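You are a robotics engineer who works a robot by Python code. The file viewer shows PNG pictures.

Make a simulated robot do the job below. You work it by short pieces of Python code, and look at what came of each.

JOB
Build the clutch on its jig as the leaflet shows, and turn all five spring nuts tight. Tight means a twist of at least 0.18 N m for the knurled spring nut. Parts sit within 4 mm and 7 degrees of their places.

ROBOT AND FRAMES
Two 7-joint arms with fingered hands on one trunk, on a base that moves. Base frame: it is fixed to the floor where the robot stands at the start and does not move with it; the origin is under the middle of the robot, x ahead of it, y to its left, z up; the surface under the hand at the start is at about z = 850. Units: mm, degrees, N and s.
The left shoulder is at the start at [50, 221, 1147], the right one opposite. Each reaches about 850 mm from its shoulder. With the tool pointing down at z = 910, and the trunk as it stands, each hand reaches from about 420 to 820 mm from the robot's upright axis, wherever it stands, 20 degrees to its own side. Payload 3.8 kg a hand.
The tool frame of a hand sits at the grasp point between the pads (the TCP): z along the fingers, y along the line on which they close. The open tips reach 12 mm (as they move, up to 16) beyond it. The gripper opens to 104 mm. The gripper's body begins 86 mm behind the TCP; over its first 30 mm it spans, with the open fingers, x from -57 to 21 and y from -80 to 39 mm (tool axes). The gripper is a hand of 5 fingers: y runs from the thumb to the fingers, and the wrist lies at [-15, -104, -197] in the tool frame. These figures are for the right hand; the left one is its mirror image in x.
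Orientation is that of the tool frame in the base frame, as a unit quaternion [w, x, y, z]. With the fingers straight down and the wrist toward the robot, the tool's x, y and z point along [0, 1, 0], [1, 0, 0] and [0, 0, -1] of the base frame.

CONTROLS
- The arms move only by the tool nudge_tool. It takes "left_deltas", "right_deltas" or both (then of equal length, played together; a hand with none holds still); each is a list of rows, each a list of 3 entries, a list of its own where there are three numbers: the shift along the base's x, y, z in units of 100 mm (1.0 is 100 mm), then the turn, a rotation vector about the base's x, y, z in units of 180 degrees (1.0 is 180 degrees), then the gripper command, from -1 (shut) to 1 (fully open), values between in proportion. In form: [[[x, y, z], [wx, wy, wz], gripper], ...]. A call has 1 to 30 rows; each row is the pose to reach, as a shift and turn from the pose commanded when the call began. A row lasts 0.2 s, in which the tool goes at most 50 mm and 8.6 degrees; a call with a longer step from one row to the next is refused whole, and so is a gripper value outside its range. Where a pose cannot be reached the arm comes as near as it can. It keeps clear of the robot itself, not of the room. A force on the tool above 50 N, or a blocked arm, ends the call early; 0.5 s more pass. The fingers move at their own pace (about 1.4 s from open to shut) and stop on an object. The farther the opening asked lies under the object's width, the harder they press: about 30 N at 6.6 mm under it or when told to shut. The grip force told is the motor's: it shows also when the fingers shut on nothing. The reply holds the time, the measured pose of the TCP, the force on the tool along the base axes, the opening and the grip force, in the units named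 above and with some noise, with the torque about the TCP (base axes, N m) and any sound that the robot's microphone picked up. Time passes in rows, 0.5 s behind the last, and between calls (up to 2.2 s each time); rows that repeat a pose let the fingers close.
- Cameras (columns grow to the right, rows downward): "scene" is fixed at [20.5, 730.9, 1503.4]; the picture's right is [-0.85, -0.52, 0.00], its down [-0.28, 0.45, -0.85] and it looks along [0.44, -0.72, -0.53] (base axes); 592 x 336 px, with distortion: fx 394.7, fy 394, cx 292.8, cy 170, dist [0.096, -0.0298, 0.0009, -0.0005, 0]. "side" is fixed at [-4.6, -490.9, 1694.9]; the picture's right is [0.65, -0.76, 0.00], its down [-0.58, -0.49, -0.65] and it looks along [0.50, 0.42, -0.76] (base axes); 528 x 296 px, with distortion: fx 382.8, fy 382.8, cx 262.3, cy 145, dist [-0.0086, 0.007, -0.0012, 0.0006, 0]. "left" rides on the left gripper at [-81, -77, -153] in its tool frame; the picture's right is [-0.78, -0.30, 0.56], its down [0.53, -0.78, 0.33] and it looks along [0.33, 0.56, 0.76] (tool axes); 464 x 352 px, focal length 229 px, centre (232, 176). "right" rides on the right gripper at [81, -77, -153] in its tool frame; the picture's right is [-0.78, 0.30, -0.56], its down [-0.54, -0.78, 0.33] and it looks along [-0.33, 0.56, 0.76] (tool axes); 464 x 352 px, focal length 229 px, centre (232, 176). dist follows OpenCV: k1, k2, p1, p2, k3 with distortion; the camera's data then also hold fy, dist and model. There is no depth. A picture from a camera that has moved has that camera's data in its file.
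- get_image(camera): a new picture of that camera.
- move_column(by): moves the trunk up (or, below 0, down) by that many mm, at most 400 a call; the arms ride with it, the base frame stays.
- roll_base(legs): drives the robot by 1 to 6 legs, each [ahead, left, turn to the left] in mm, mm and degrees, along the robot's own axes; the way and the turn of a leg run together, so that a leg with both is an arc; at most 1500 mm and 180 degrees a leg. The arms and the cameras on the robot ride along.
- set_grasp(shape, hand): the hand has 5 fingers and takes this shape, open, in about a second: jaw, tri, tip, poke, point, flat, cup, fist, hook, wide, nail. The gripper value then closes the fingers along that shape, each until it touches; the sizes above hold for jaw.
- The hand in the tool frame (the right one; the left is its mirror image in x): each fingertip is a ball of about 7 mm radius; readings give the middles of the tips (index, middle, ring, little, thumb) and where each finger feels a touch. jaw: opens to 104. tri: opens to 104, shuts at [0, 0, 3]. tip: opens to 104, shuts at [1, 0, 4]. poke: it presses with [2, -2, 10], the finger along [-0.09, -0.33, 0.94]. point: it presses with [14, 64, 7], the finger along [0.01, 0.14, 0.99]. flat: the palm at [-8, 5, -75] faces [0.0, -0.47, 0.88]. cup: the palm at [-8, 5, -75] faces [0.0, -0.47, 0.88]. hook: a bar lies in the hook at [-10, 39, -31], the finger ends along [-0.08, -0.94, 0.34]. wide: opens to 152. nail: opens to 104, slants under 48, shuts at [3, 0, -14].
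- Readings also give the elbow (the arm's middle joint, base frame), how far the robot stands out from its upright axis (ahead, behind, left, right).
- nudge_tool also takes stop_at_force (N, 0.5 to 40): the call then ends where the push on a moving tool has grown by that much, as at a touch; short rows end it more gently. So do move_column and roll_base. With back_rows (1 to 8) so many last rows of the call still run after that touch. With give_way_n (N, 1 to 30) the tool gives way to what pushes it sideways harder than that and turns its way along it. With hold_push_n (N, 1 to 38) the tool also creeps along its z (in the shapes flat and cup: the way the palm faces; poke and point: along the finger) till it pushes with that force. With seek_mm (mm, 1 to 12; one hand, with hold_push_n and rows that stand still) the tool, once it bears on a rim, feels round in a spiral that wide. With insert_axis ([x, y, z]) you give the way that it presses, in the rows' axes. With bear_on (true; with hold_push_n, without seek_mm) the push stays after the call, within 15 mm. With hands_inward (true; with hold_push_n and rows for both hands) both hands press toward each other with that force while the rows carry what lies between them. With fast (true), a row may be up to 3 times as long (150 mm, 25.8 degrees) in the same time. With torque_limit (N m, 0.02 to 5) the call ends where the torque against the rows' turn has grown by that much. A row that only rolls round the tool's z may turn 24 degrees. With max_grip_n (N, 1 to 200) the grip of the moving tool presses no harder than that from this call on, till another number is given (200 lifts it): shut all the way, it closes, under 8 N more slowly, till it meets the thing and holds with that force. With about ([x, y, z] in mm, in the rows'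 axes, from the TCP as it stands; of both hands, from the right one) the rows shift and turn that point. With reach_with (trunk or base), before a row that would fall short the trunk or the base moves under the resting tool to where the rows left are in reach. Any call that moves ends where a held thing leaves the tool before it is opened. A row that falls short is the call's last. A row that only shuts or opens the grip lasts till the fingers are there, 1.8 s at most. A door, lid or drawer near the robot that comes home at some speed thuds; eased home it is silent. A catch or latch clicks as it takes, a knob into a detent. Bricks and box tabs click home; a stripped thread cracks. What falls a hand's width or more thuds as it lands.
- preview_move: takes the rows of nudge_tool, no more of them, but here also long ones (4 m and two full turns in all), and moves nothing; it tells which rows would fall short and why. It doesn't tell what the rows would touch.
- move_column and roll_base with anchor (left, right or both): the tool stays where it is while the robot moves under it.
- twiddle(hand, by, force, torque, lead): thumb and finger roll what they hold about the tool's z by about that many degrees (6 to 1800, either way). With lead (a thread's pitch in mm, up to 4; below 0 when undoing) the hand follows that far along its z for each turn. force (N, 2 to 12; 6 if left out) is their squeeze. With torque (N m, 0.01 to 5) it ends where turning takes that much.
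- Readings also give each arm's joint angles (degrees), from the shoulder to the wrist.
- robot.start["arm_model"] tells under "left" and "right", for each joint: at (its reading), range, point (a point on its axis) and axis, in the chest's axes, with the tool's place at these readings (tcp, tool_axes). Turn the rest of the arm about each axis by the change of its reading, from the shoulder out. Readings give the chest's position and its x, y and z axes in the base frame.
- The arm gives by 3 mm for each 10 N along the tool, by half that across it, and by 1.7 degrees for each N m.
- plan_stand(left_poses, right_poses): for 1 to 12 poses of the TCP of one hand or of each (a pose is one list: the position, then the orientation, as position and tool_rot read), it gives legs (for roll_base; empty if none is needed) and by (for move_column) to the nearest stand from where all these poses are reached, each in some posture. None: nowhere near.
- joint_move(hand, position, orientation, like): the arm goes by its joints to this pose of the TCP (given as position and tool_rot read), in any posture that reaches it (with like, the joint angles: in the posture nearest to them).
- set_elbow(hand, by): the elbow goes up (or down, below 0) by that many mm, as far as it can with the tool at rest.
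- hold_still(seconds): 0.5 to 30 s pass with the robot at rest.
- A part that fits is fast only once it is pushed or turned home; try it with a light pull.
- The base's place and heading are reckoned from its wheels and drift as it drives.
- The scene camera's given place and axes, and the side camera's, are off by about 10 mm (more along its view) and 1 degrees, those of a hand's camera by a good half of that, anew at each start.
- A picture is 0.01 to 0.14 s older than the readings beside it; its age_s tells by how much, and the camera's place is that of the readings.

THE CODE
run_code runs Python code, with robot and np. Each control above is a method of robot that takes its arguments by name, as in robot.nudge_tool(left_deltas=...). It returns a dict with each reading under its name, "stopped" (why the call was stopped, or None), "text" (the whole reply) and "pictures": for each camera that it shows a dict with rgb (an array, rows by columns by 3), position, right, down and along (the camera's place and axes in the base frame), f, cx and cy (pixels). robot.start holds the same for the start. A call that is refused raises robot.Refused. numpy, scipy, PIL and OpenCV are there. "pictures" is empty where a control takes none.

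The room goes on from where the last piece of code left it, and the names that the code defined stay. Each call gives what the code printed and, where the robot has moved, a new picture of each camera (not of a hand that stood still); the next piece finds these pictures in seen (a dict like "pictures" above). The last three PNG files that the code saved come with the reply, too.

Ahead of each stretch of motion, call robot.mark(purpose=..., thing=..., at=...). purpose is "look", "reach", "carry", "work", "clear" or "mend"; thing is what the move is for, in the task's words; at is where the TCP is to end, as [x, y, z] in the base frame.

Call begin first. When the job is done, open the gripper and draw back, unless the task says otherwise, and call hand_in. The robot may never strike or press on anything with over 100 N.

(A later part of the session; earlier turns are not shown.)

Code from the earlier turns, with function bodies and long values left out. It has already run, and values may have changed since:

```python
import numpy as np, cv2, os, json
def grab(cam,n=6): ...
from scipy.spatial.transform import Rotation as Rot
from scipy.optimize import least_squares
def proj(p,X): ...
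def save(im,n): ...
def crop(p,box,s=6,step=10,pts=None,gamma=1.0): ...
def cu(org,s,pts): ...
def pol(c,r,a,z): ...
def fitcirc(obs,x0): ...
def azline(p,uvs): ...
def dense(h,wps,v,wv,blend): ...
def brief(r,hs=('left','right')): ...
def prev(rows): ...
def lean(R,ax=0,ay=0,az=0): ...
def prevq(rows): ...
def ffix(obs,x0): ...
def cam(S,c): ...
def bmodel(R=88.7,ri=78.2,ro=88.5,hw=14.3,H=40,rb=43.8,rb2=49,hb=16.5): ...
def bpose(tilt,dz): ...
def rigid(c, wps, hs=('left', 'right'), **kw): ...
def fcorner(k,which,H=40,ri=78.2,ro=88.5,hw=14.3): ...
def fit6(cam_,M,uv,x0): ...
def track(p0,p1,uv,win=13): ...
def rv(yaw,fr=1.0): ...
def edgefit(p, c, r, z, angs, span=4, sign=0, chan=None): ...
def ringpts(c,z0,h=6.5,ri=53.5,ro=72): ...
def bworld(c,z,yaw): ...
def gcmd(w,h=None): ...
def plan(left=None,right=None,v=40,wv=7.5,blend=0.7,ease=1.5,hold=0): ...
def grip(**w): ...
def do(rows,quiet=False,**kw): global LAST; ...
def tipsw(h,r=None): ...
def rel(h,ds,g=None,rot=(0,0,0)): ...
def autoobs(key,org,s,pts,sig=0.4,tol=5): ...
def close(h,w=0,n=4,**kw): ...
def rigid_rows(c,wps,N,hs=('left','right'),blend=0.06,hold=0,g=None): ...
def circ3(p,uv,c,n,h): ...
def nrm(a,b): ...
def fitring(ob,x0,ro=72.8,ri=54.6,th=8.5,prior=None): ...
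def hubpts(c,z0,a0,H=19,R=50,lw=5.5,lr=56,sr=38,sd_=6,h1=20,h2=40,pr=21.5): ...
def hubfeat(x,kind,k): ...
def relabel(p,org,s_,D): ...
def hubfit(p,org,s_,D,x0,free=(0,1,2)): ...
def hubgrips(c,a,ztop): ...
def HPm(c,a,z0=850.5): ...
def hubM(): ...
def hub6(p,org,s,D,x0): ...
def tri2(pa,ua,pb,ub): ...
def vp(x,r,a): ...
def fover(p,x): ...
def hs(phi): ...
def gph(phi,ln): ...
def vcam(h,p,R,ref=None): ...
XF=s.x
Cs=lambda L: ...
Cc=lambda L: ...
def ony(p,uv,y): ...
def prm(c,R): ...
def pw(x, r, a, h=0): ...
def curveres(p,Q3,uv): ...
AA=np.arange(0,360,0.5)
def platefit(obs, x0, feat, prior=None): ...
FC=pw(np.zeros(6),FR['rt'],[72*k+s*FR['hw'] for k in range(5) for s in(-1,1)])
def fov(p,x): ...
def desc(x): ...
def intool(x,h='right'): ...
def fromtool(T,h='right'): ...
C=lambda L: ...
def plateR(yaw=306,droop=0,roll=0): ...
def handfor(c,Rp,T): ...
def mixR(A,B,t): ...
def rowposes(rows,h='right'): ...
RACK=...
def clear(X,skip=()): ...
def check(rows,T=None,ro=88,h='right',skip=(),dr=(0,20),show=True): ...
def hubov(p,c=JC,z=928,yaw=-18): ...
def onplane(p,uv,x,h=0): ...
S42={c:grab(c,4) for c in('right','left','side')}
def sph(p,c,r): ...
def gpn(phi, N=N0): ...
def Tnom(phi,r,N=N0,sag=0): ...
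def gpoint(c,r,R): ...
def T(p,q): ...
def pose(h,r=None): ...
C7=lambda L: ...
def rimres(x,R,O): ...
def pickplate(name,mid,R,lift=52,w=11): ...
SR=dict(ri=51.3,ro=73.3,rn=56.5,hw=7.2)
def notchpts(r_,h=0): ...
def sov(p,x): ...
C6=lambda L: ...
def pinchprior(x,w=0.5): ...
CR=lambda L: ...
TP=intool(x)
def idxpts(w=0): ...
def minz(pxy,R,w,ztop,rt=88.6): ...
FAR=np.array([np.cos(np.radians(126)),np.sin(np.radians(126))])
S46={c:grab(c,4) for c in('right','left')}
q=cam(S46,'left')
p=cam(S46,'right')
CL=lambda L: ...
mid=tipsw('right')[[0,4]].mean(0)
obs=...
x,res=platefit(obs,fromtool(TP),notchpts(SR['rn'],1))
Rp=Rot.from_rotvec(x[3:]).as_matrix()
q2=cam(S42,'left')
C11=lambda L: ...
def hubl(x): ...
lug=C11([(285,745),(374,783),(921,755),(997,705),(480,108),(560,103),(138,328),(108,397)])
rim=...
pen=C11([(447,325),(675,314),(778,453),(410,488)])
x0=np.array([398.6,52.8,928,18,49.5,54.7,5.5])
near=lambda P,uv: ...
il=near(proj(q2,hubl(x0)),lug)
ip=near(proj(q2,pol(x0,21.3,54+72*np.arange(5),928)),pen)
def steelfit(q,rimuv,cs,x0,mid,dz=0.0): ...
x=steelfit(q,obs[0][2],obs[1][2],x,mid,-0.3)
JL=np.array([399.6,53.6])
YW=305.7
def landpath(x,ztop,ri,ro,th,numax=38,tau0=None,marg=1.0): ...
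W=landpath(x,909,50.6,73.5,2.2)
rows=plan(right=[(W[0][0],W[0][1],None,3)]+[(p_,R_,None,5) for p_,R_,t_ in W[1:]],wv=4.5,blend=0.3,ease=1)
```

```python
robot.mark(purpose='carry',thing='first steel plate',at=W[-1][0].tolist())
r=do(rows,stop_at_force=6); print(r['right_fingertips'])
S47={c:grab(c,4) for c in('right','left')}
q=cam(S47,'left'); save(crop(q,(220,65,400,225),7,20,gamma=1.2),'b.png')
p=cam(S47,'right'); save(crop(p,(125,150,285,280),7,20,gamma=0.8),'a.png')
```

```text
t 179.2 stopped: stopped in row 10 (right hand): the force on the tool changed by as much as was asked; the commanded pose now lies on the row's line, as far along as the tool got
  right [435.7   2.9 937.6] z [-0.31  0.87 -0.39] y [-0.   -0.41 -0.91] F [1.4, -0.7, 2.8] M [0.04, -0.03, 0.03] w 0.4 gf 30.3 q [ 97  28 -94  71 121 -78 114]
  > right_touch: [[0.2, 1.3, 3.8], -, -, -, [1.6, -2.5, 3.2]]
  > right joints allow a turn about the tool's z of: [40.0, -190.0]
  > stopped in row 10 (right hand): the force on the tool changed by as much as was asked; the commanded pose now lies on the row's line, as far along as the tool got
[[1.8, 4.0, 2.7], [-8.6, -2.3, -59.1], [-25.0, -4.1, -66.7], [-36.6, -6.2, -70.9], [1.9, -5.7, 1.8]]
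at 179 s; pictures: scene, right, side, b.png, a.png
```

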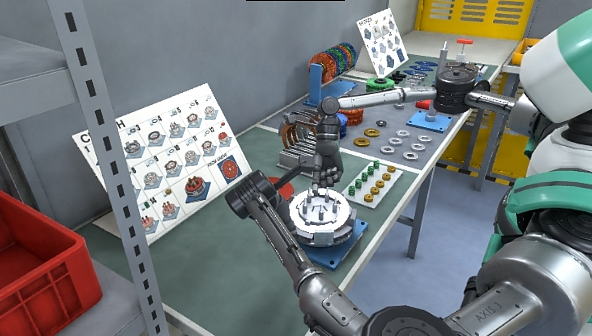

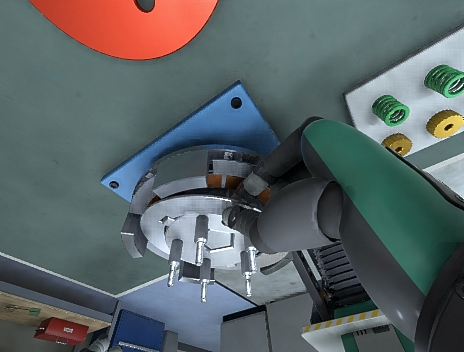

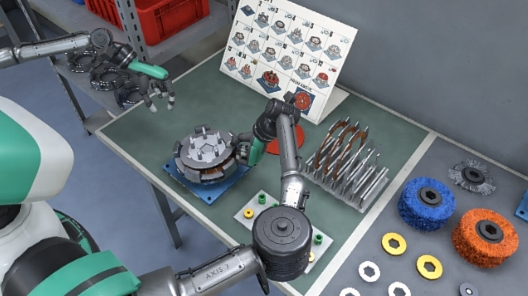

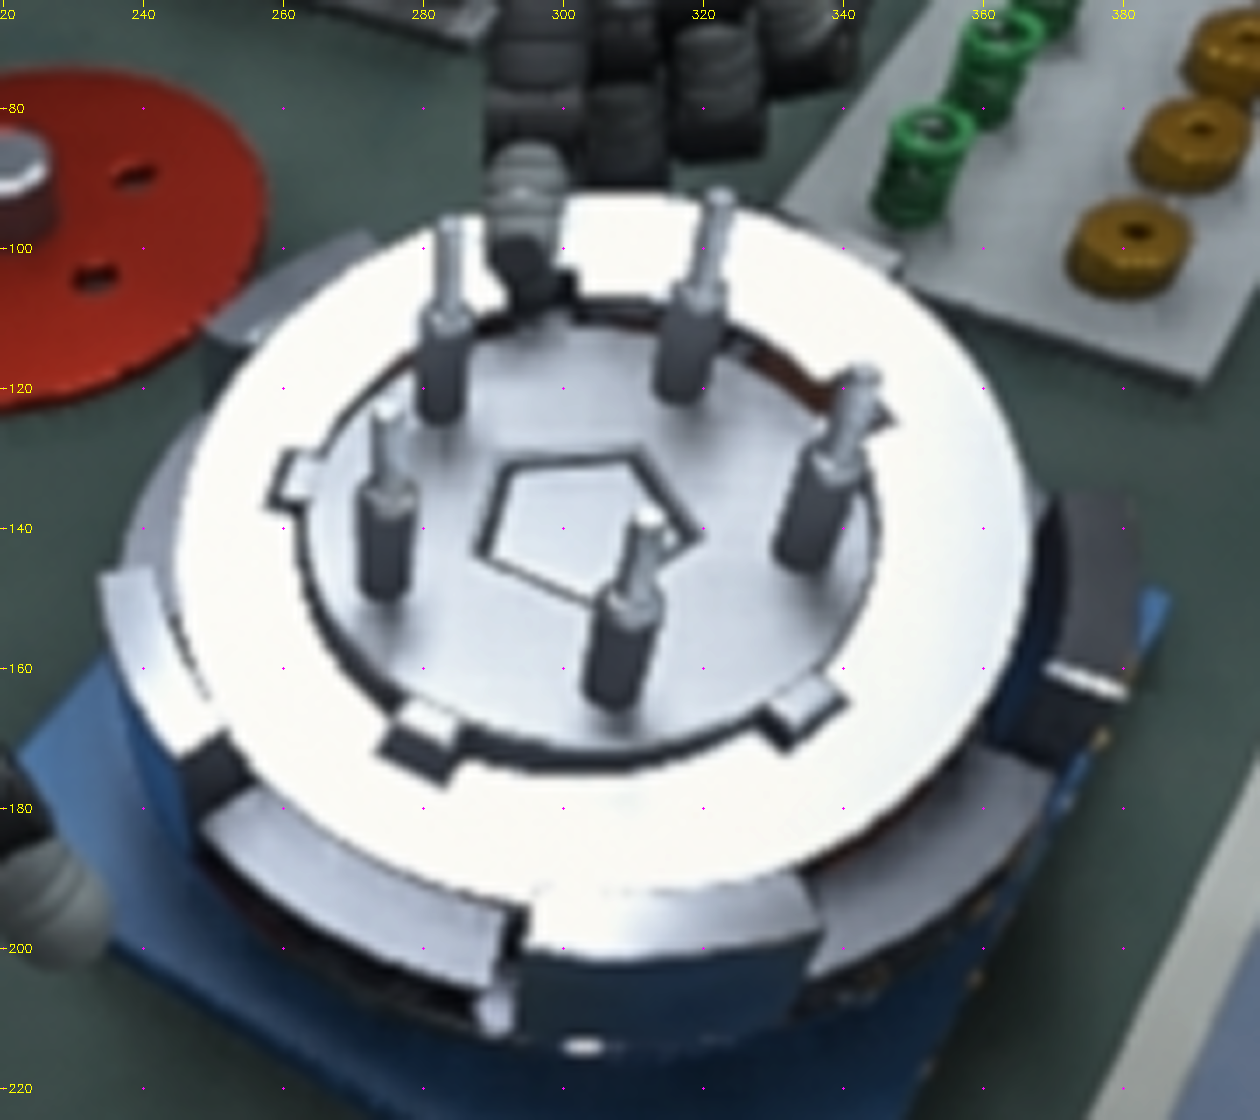

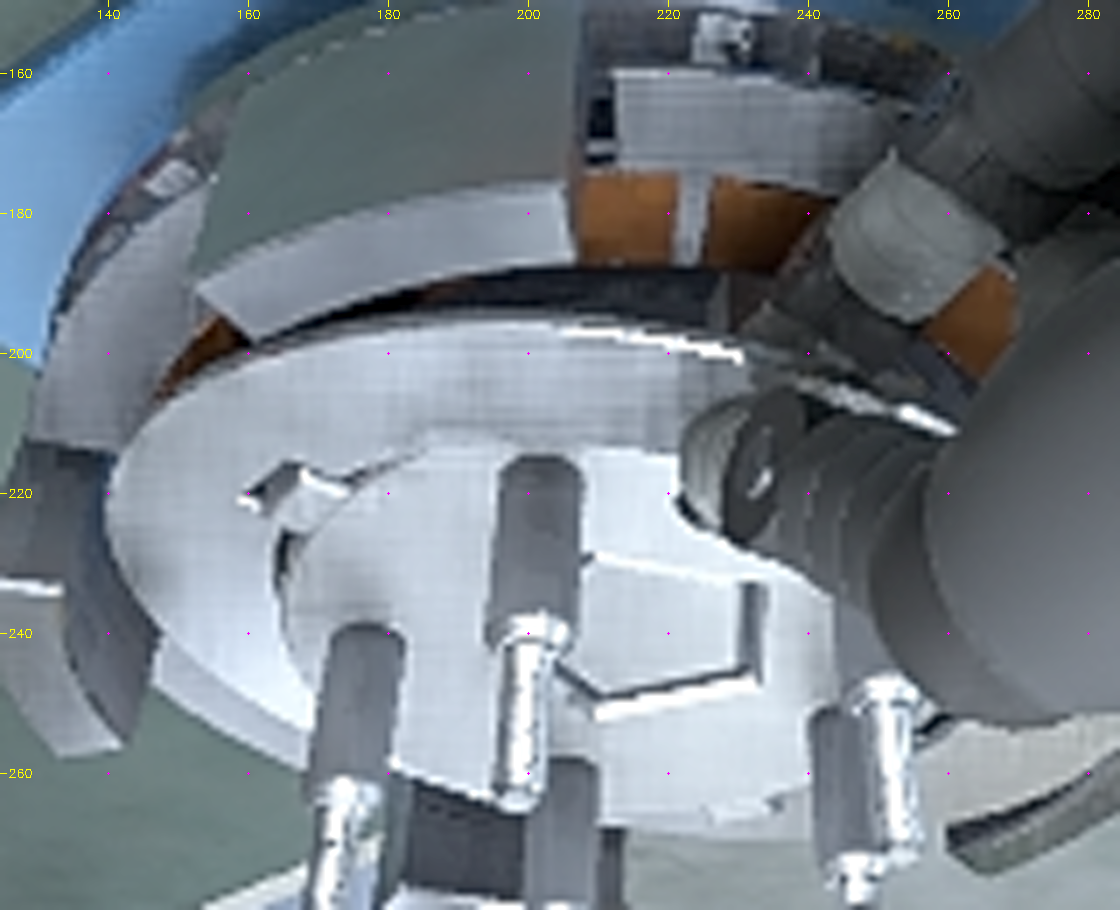

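```python
q=cam(S47,'left'); p=cam(S47,'right'); mid=tipsw('right')[[0,4]].mean(0); print(np.round(tipsw('right')[[0,4]],1))
x=steelfit(q,CL([(176,540),(215,400),(350,262),(620,192),(850,250),(1000,420),(1033,540),(985,690),(830,840),(400,872),(260,780)]),CL([(290,449),(263,507),(375,752),(444,788),(789,753),(850,704),(897,422),(577,269)]),prm([399.6,53.6,926],plateR(306,8)),mid,-0.3)
I=pw(x,50.6,np.arange(0,360,36)); print(np.round(I[:,2],1)); print(np.round(np.hypot(*(I[:,:2]-JL).T),1))
Rp=Rot.from_rotvec(x[3:]).as_matrix(); print('tips in plate',np.round((tipsw('right')[[0,4]]-x[:3])@Rp,1))
save(crop(p,(125,150,285,280),7,20,gamma=0.8,pts=sov(p,x)),'a.png')
```

```text
[[436.6   4.1 932.7]
 [437.    7.3 941.9]]
c [400.7  53.9 927. ] rel [1.9 1.6] yaw 306.3 droop 10.0 roll -5.6 n [-0.02  0.2   0.98] ro,scale [73.59  1.  ] res 1.1
[935.8 931.2 925.  919.6 917.  918.2 922.8 929.  934.4 937. ]
[50.3 51.4 51.7 51.  49.9 49.4 49.4 49.4 49.2 49.3]
tips in plate [[61.4 -0.1 -5.1]
 [60.7  1.2  4.5]]
at 179 s; pictures: a.png
```

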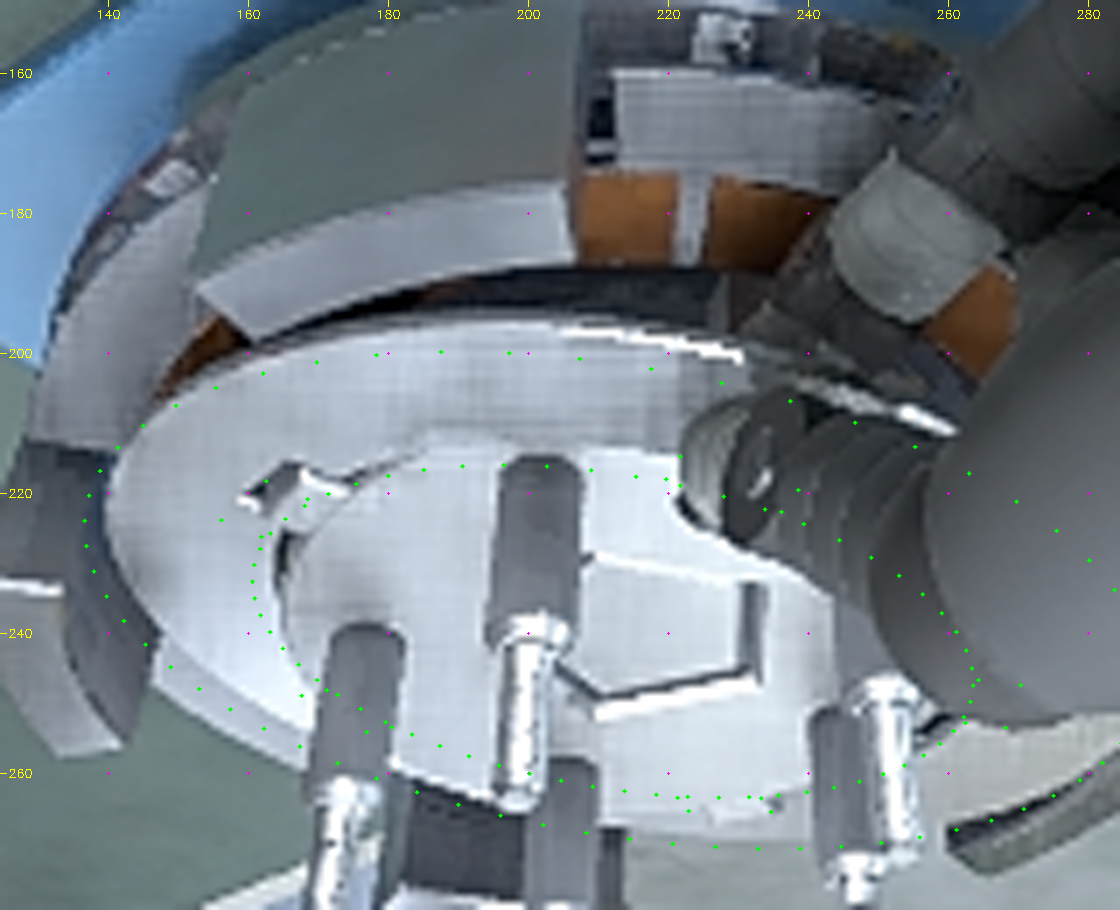

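```python
def release(name,ztop,outs=(1.5,3,7,11,15,19,23,27),w=9,ang=308,maxdown=3.0):
    o=np.array([np.cos(np.radians(ang)),np.sin(np.radians(ang)),0]); p0,R0=pose('right'); ds=[]; z=p0[2]
    for i,s_ in enumerate(outs):
        P=p0+s_*o; zl=max(minz(P,R0,w,ztop)+0.5,ztop+8); z=max(zl,z-(0.7 if i<2 else maxdown)) if i>0 else max(zl,z) if zl<z+2 else z+2
        ds.append(s_*o+[0,0,z-p0[2]])
    print(np.round(ds,1).tolist())
    robot.mark(purpose='clear',thing=name,at=(p0+ds[-1]).tolist())
    return do(rel('right',ds,g=w))
r=release('first steel plate',910); print(r['right_fingertips'])
S48={c:grab(c,4) for c in('right','left')}
q=cam(S48,'left'); save(crop(q,(220,65,400,225),7,20,gamma=1.2),'b.png')
p=cam(S48,'right'); save(crop(p,(125,150,285,280),7,20,gamma=0.8),'a.png')
```

```text
[[0.9, -1.2, 0.0], [1.8, -2.4, -0.7], [4.3, -5.5, -1.7], [6.8, -8.7, -2.3], [9.2, -11.8, -3.0], [11.7, -15.0, -4.9], [14.2, -18.1, -7.0], [16.6, -21.3, -9.2]]
t 181.3 stopped: None
  right [452.2 -17.7 926.8] z [-0.31  0.87 -0.39] y [-0.01 -0.41 -0.91] F [0.4, -0.7, -0.2] M [0.01, -0.01, 0.03] w 10.5 gf 0.0 q [ 96  27 -94  65 121 -81 110]
  > right_touch: [[4.1, 15.5, 8.2], -, -, -, -]
  > right joints allow a turn about the tool's z of: [30.0, -180.0]
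[[1.2, 10.1, 4.3], [-8.9, -4.0, -49.7], [-25.3, -7.9, -60.3], [-36.9, -8.0, -63.7], [2.0, -11.8, 1.6]]
at 181 s; pictures: scene, right, side, b.png, a.png
```

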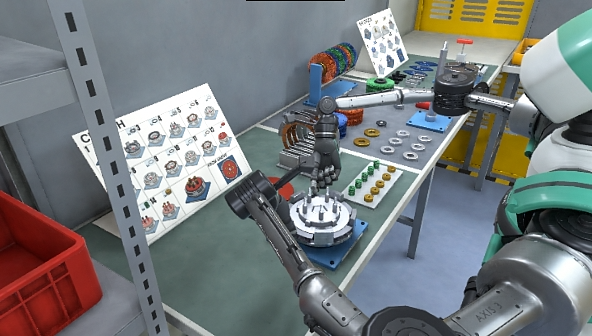

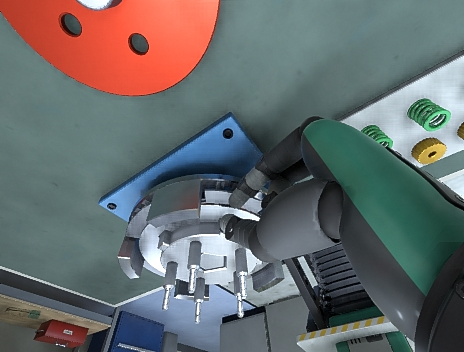

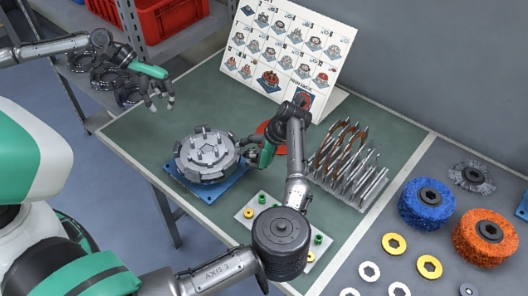

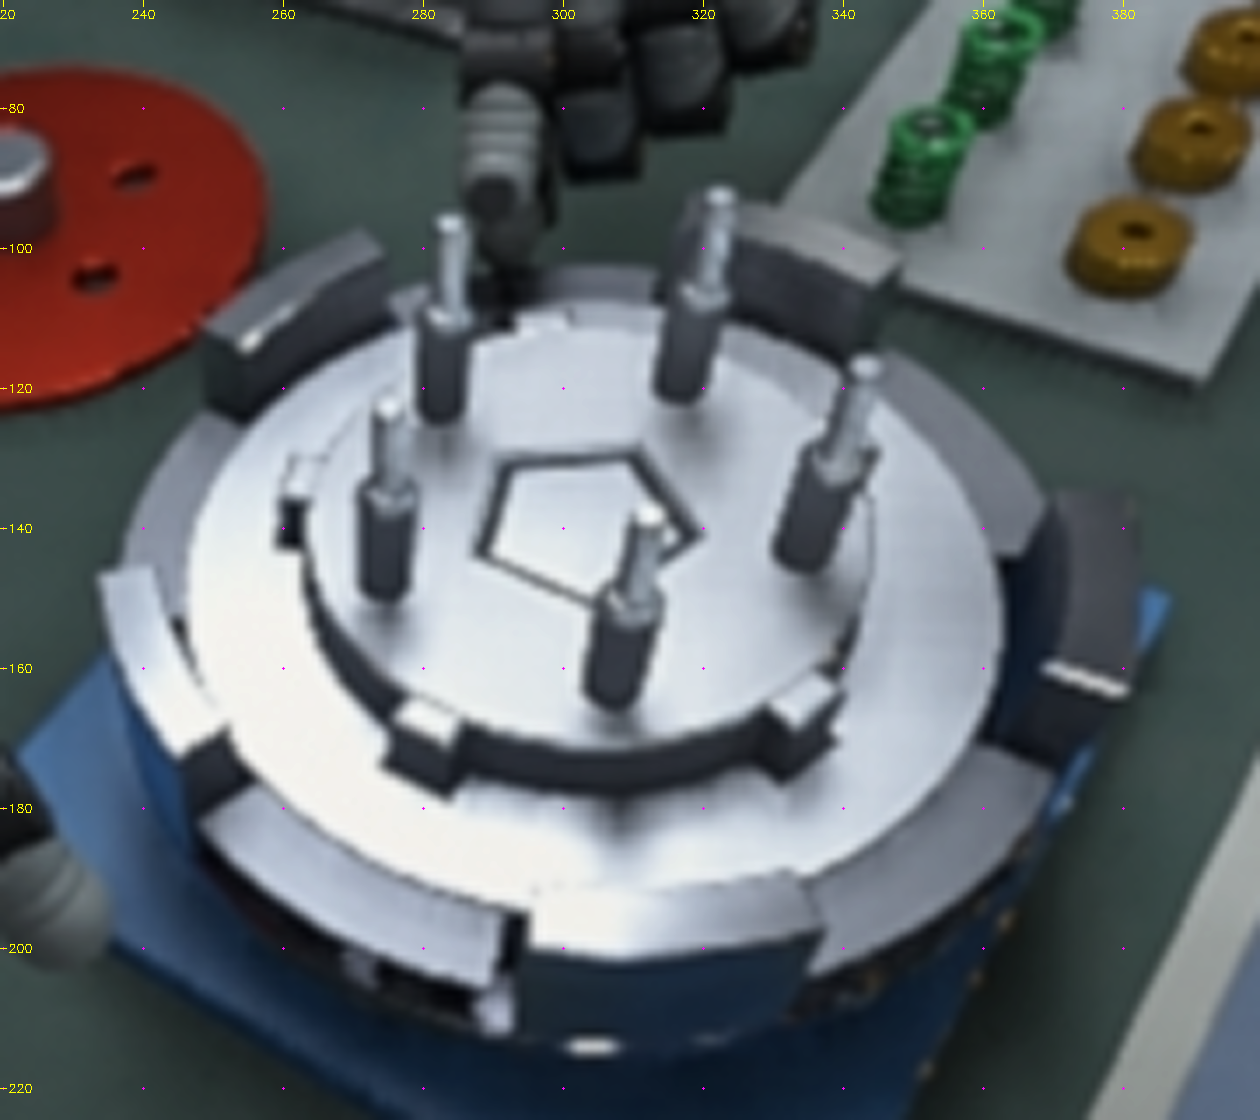

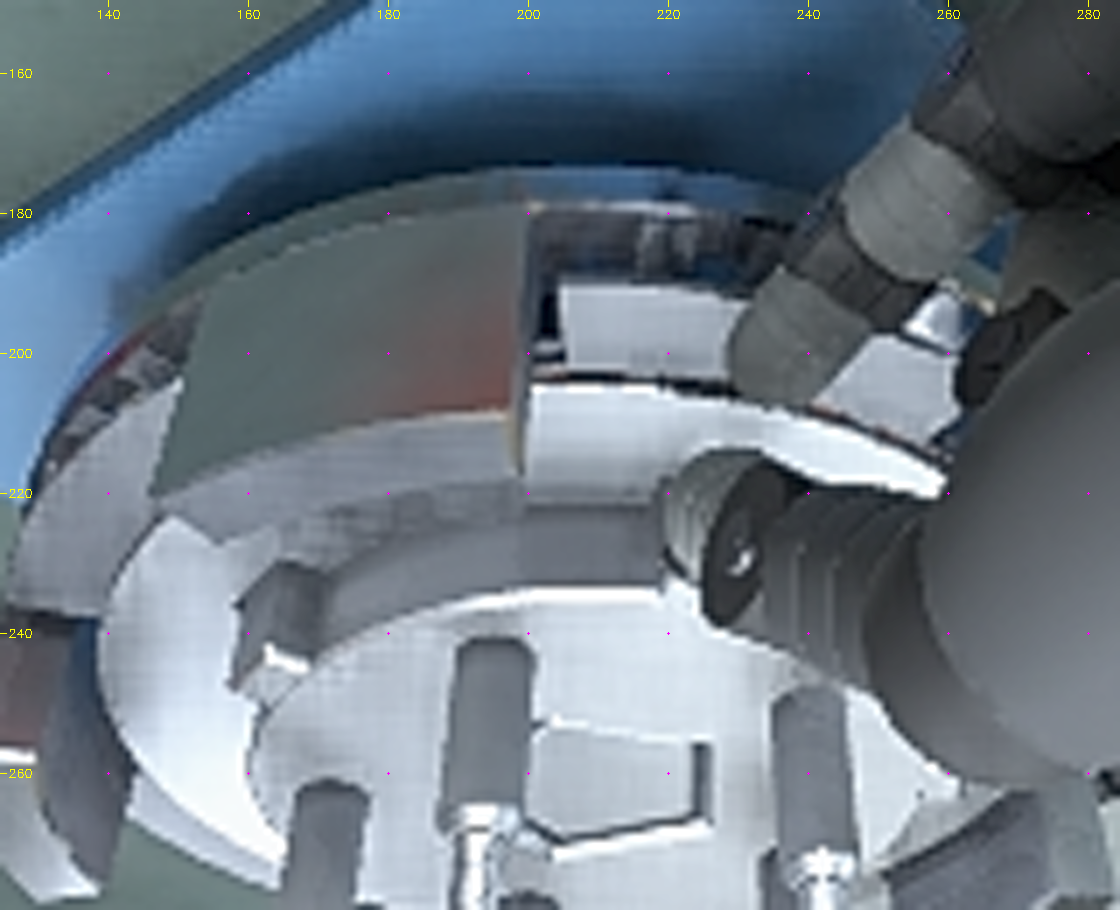

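```python
PHF=66; RgF=gpn(PHF)
def toplate(name,mid,R,w=10,go=True,via=None):
    g=np.array(mid,float)-R@[0.8,0,3.4]; pre=g+[-10,0,30]; p0,R0=pose('right')
    via=via or [((490,-110,1050),0.6)]
    wps=[(p0+[5,-6,50],mixR(R0,R,0.1),w,25)]+[(a,mixR(R0,R,t)) for a,t in via]+[(pre+[-14,5,20],R,w),(pre,R,w,18)]
    rows=plan(right=wps,blend=1.0); wv=check(rows); prevq(rows)
    if go:
        robot.mark(purpose='reach',thing=name,at=pre.tolist()); return do(rows)
r=toplate('second friction plate',[609,-204,1018.4],RgF)
S49={c:grab(c,4) for c in('right',)}
p=cam(S49,'right'); XF2=XF.copy(); XF2[1]=-203.5; save(crop(p,(110,150,310,310),6,20,gamma=0.8,pts=fover(p,XF2)),'a.png')
```

```text
{('hand', 'basket'): (-7, 0, 13), ('hand', 'F2'): (14, 15, 14), ('hand', 'F3'): (19, 15, 13)}
[16] ['every row is in reach']
t 185.1 stopped: None
  right [ 598.1 -202.7 1051.8] z [ 0.4  -0.16 -0.9 ] y [-0.25 -0.97  0.06] F [0.5, -0.7, -0.6] M [0.0, 0.01, 0.01] w 10.1 gf 0.0 q [ 116    3 -121   39   79  -99  140]
  > right joints allow a turn about the tool's z of: [10.0, -130.0]
at 185 s; pictures: scene, right, side, a.png
```

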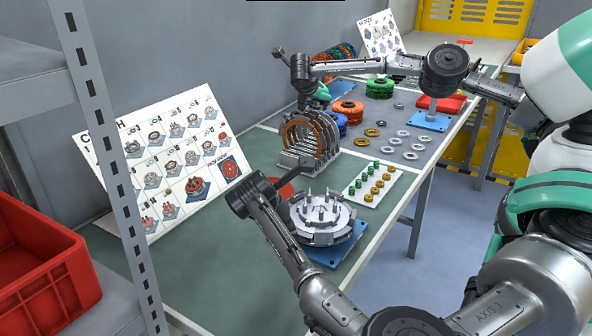

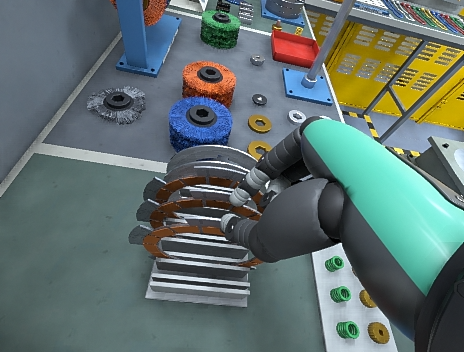

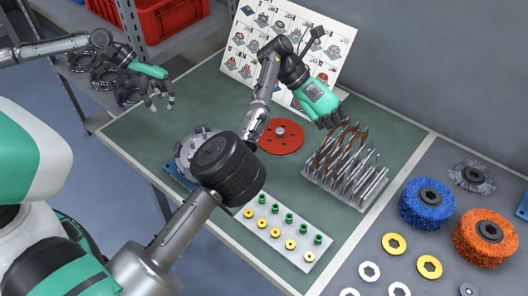

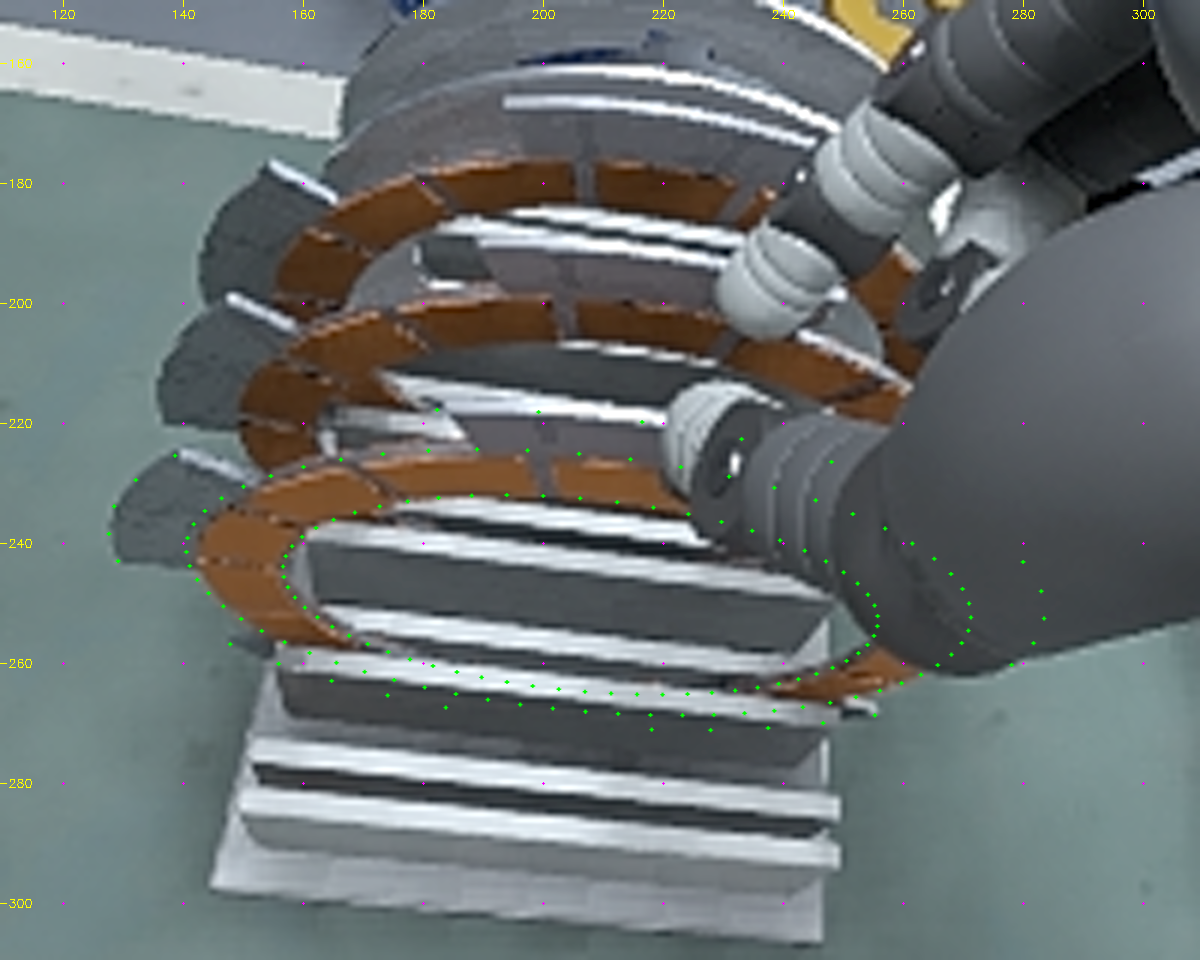

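```python
RPR=np.c_[[0,0,1.],[1,0,0],[0,1,0]]
def sagT(R,rp,dr,ro_):
    # plate in the tool: pinched at radius rp, sagging by dr and rolled by ro_
    Rt=R.T@RPR@(Rot.from_euler('y',-dr,degrees=True)*Rot.from_euler('x',ro_,degrees=True)).as_matrix()
    return np.array([0.4,0,2.8])-Rt@[rp,0,0],Rt
def carry(name,Tl,Tu,via,zc,tilt,ro,go=True):
    p0,R0=pose('right'); p1,R1=handfor([*JL,1004],plateR(YW,tilt),Tl); p2,R2=handfor([*(JL+FAR*0.5),zc],plateR(YW,tilt),Tl)
    wps=[(a,mixR(R0,R1,t)) for a,t in via]+[(p1+[2,-3,8],R1,None,26),(p2+[0,0,25],R2,None,18),(p2,R2,None,14)]
    rows=plan(right=wps,v=34,wv=7,blend=0.9,ease=2)
    check({'right_deltas':rows['right_deltas'][:8]},Tu,ro=ro,dr=(0,)); check({'right_deltas':rows['right_deltas'][5:-6]},Tl,ro=ro,dr=(0,4)); prevq(rows)
    if go:
        robot.mark(purpose='carry',thing=name,at=p2.tolist()); return do(rows)
    return rows
ok=pickplate('second friction plate',[609,-203.2,1018.4],RgF,52,w=10); del RACK['F2']
S50={c:grab(c,4) for c in('right',)}
TU=sagT(RgF,75,0,0); TP=sagT(RgF,75,13,9); p=cam(S50,'right'); save(crop(p,(130,170,330,300),6,20,gamma=0.8,pts=fov(p,fromtool(TU))),'a.png')
viaF=[((588,-175,1084),0.22),((530,-110,1074),0.75),((472,-45,1050),1.0)]
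rows=carry('second friction plate',TP,TU,viaF,956,7,88,go=False)
```

```text
t 187.0 stopped: None
  right [ 608.5 -202.8 1020.7] z [ 0.4  -0.17 -0.9 ] y [-0.26 -0.96  0.07] F [-0.5, -0.3, -1.1] M [-0.01, -0.02, -0.02] w 10.1 gf 0.0 q [ 111    0 -122   33   78  -97  140]
  > right joints allow a turn about the tool's z of: [0.0, -130.0]
err [-1.8  0.6 -0.3]
t 188.0 stopped: None
  right [ 604.3 -201.6 1020.9] z [ 0.4  -0.17 -0.9 ] y [-0.26 -0.96  0.07] F [0.7, 0.0, -0.7] M [0.03, 0.0, -0.03] w 0.0 gf 30.0 q [ 111    1 -121   35   78  -97  140]
  > left_mean force: [-0.02, 0.29, -0.18]
  > right_mean force: [0.25, -0.43, 0.26]
  > right_touch: [[1.4, 1.2, 3.0], -, -, -, [-0.9, -2.6, 2.8]]
  > right joints allow a turn about the tool's z of: [0.0, -130.0]
[[2.0, 3.9, 3.6], [-8.2, -4.2, -49.8], [-24.7, -6.3, -59.1], [-35.7, -7.9, -64.6], [-1.5, -6.9, 2.2]]
t 189.6 stopped: None
  right [ 604.9 -202.5 1072.8] z [ 0.4  -0.17 -0.9 ] y [-0.25 -0.96  0.07] F [-0.6, -0.3, -1.7] M [-0.01, 0.0, -0.01] w 0.0 gf 29.7 q [ 115   -1 -119   30   77 -100  135]
  > right_touch: [[1.0, 0.5, 4.4], -, -, -, [-0.4, -2.9, 3.3]]
  > right joints allow a turn about the tool's z of: [0.0, -130.0]
[[2.3, 4.8, 3.9], [-7.6, -1.9, -58.8], [-25.6, -3.8, -64.9], [-36.9, -6.0, -70.2], [-1.3, -5.4, 2.2]]
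{('plate', 'rack'): (9, 0, 0), ('plate', 'leaflet'): (29, 0, 0)}
{('plate', 'studs'): (21, 6, 4)}
[22] ['every row is in reach']
at 190 s; pictures: scene, right, side, a.png
```

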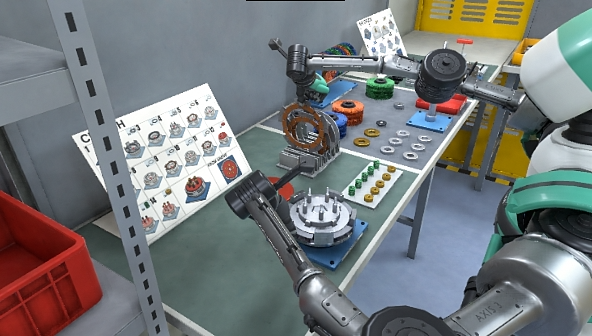

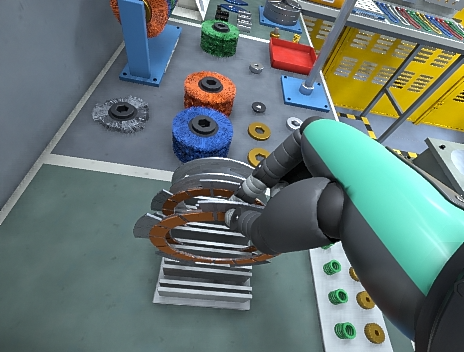

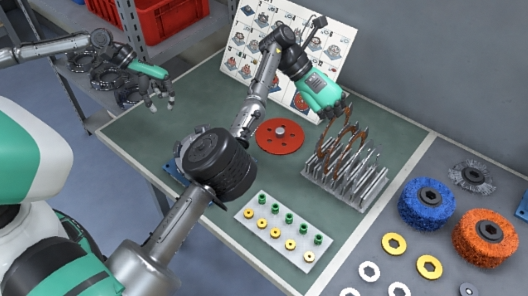

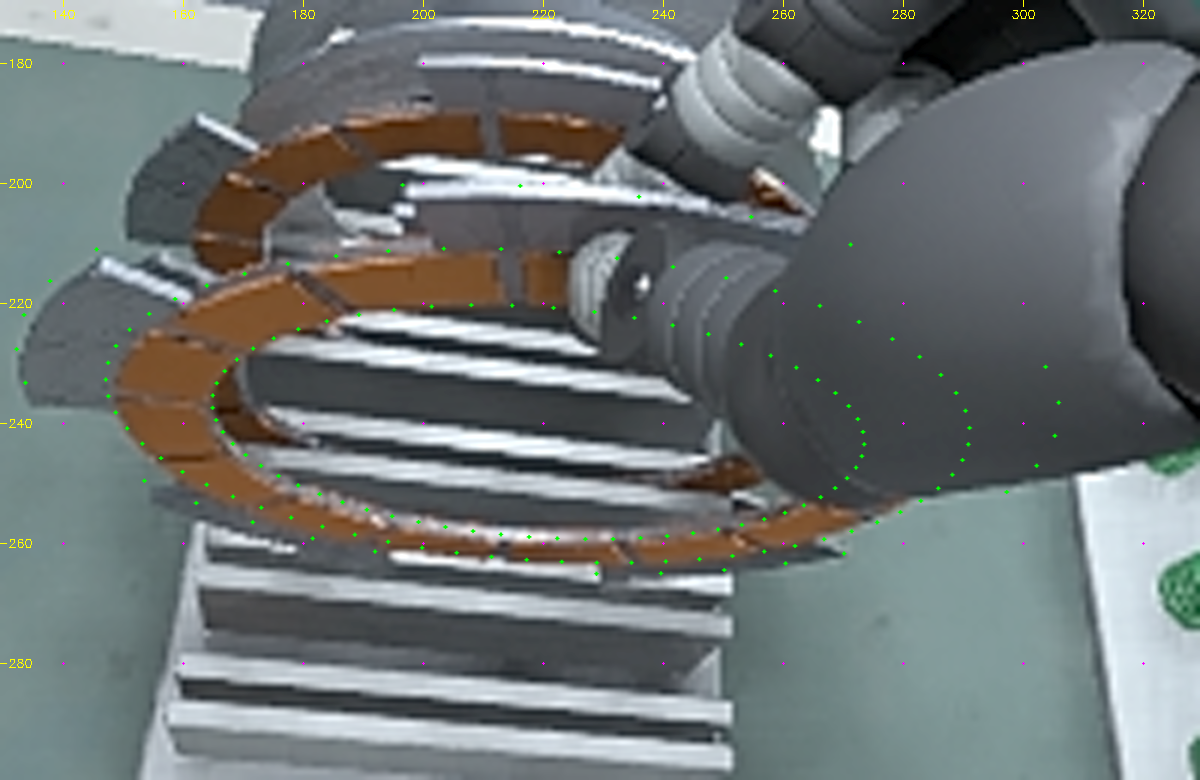

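```python
r=carry('second friction plate',TP,TU,viaF,956,7,88); print(r['right_fingertips'])
S51={c:grab(c,4) for c in('right','left')}
x=fromtool(TP); print(desc(x))
q=cam(S51,'left'); save(crop(q,(220,55,400,215),7,20,gamma=0.9),'b.png')
```

```text
{('plate', 'rack'): (9, 0, 0), ('plate', 'leaflet'): (29, 0, 0)}
{('plate', 'studs'): (21, 6, 4)}
[22] ['every row is in reach']
t 194.3 stopped: None
  right [442.4  -9.2 966.3] z [-0.2   0.97 -0.14] y [-0.35 -0.21 -0.91] F [0.3, -0.2, -0.8] M [-0.07, -0.06, 0.03] w 0.0 gf 29.9 q [ 86  29 -78  64 126 -88 123]
  > right_touch: [[1.4, 1.4, 3.9], -, -, -, [0.0, -2.0, 3.0]]
  > right joints allow a turn about the tool's z of: [30.0, -210.0]
[[1.4, 4.0, 3.6], [-7.6, -1.9, -58.8], [-25.6, -3.8, -64.9], [-36.9, -6.0, -70.2], [-0.8, -7.3, 2.0]]
c [398.8  54.  956.5] rel [-0.   1.7] yaw 305.7 droop 7.1 roll -0.4 n [-0.07  0.1   0.99]
at 194 s; pictures: scene, right, side, b.png
```

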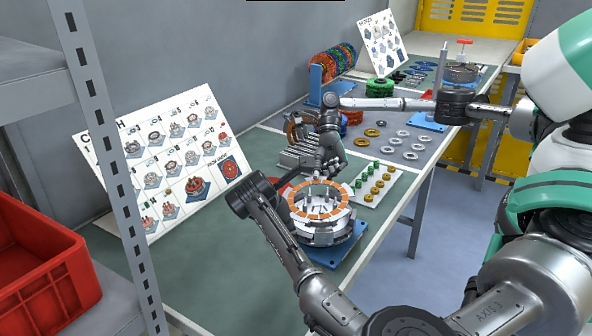

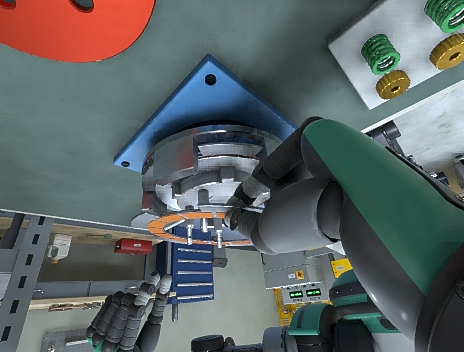

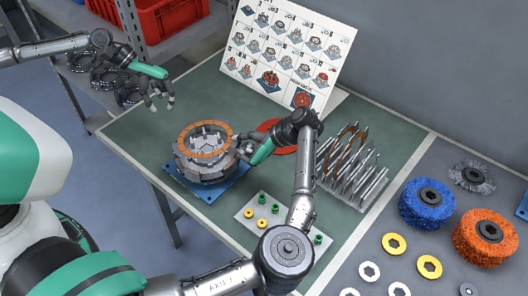

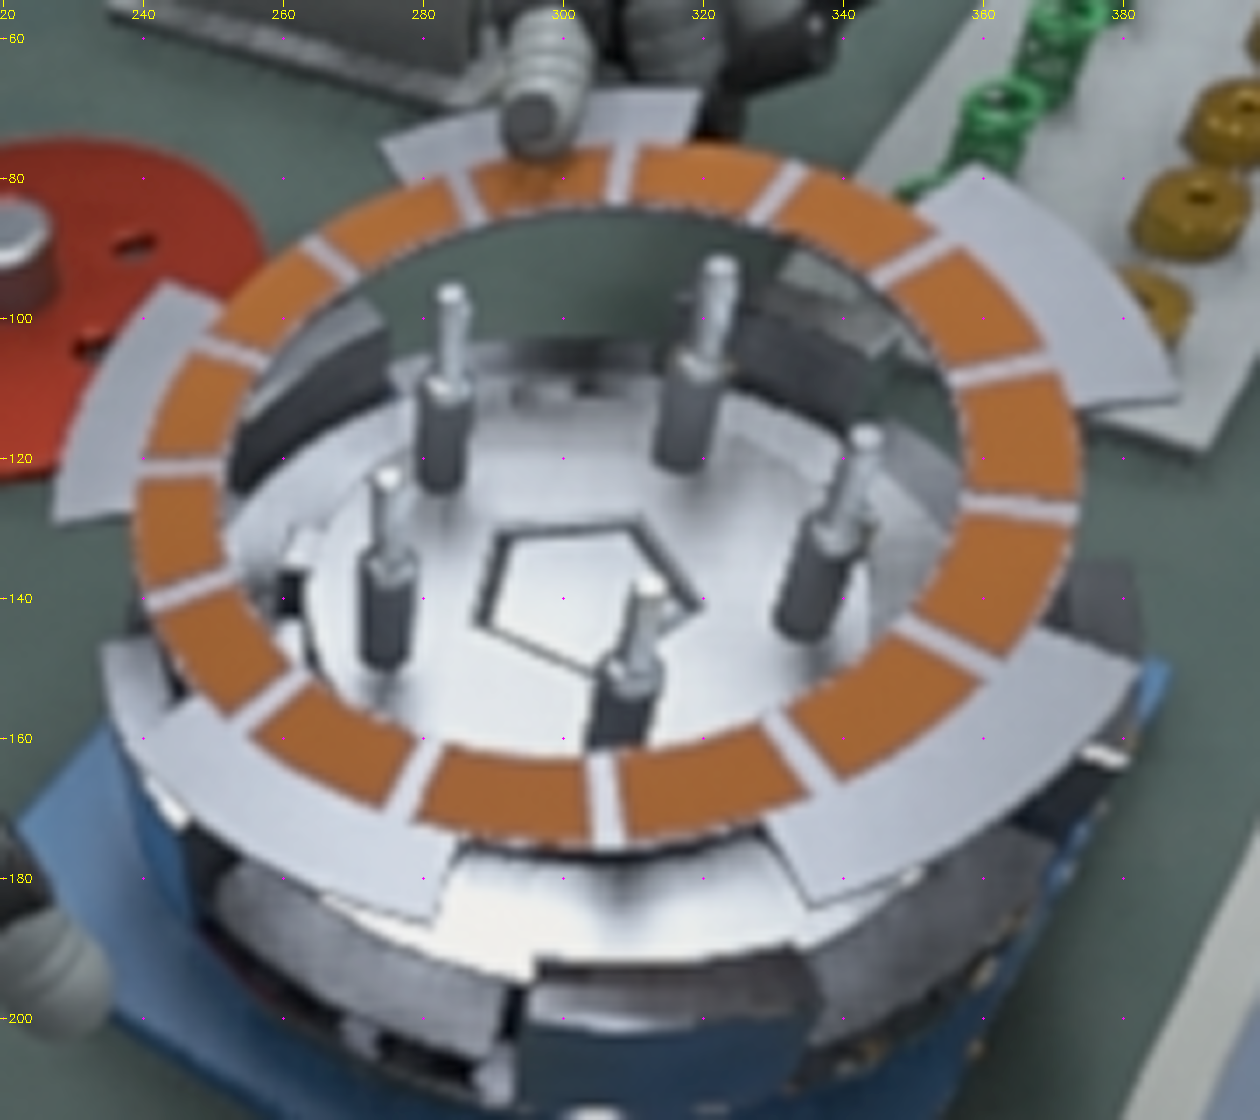

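```python
q=cam(S51,'left'); CL5=lambda L:cu((220,55),7,L)
def fricfit(q,uv,x0):
    mid=tipsw('right')[[0,4]].mean(0)
    x,res=platefit([(q,'c',uv)],x0,FC,prior=lambda x:np.array([1.5*((mid-x[:3])@Rot.from_rotvec(x[3:]).as_matrix()[:,2]+0.3)])); print(desc(x),np.abs(res).max())
    print('tips in plate',np.round((tipsw('right')[[0,4]]-x[:3])@Rot.from_rotvec(x[3:]).as_matrix(),1)); return x
x=fricfit(q,CL5([(379,146),(702,90),(980,165),(1181,398),(1137,670),(812,905),(432,920),(140,730),(54,522),(165,283)]),fromtool(TP))
TF66=intool(x); print(np.round(TF66[0],1),np.round(TF66[1],2))
JH=np.array([399.6,53.6]); JF=np.array([399.1,53.2]); JL=JF
W=landpath(x,910.5,57,73.5,5,numax=22,tau0=8)
rows=plan(right=[(W[0][0],W[0][1],None,4)]+[(p_,R_,None,7) for p_,R_,t_ in W[1:]],wv=4.5,blend=0.3,ease=1)
check(rows); prevq(rows)
```

```text
c [404.5  55.8 960.8] rel [5.7 3.5] yaw 302.8 droop 4.1 roll -5.1 n [0.04 0.11 0.99] 2.5
tips in plate [[72.2 -2.1 -4.6]
 [73.8 -0.9  6.9]]
[-23.9   4.8  71.4] [[ 0.35  0.87 -0.33]
 [-0.08 -0.33 -0.94]
 [-0.93  0.36 -0.04]]
[439.8  -9.  963.3] 8 [-0.24  0.95 -0.17]
[439.8  -9.  938.8] 8 [-0.24  0.95 -0.17]
[439.4  -8.5 937.4] 9.9 [-0.24  0.95 -0.22]
[439.5  -8.7 936.2] 9.4 [-0.23  0.94 -0.26]
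[439.7  -8.9 935. ] 8.9 [-0.22  0.93 -0.31]
[439.8  -9.  934.1] 8.5 [-0.21  0.91 -0.35]
[439.9  -9.2 933. ] 8.0 [-0.2   0.9  -0.39]
{('hand', 'basket'): (-7, 5, 13), ('hand', 'studs'): (19, 9, 14)}
[10] ['every row is in reach']
at 194 s; pictures: scene, side
```

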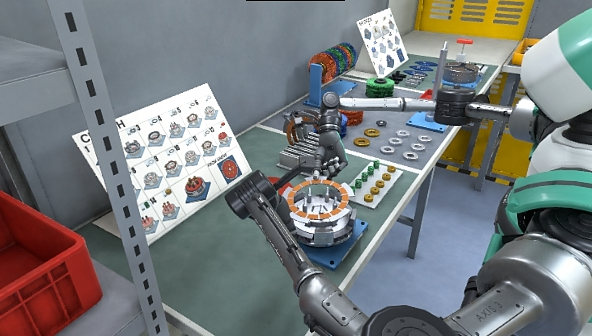

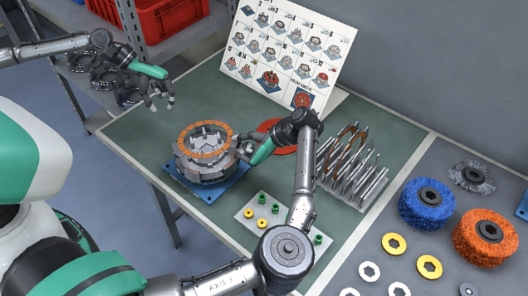

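```python
W0=(W[0][0]+[0,0,-7],W[0][1])
rows=plan(right=[(W0[0],W0[1],None,5)]+[(p_,R_,None,7) for p_,R_,t_ in W[1:-1]],wv=4,blend=0.3,ease=1)
robot.mark(purpose='carry',thing='second friction plate',at=W[-2][0].tolist())
r=do(rows,stop_at_force=5); print(r['right_fingertips'])
S52={c:grab(c,4) for c in('left',)}
q=cam(S52,'left'); save(crop(q,(220,65,400,225),6,20,gamma=0.9),'b.png')
```

```text
t 196.6 stopped: None
  right [439.4  -8.5 933.6] z [-0.21  0.91 -0.35] y [-0.12 -0.38 -0.92] F [-0.4, 0.4, -0.2] M [0.04, -0.04, 0.0] w 0.0 gf 29.9 q [ 89  31 -84  72 115 -81 122]
  > right_touch: [[1.0, 1.0, 3.0], -, -, -, [0.7, -2.4, 2.7]]
  > right joints allow a turn about the tool's z of: [50.0, -200.0]
[[1.6, 5.7, 4.0], [-7.6, -1.9, -58.8], [-25.6, -3.8, -64.9], [-36.9, -6.0, -70.2], [1.5, -5.4, 2.0]]
at 197 s; pictures: scene, right, side, b.png
```

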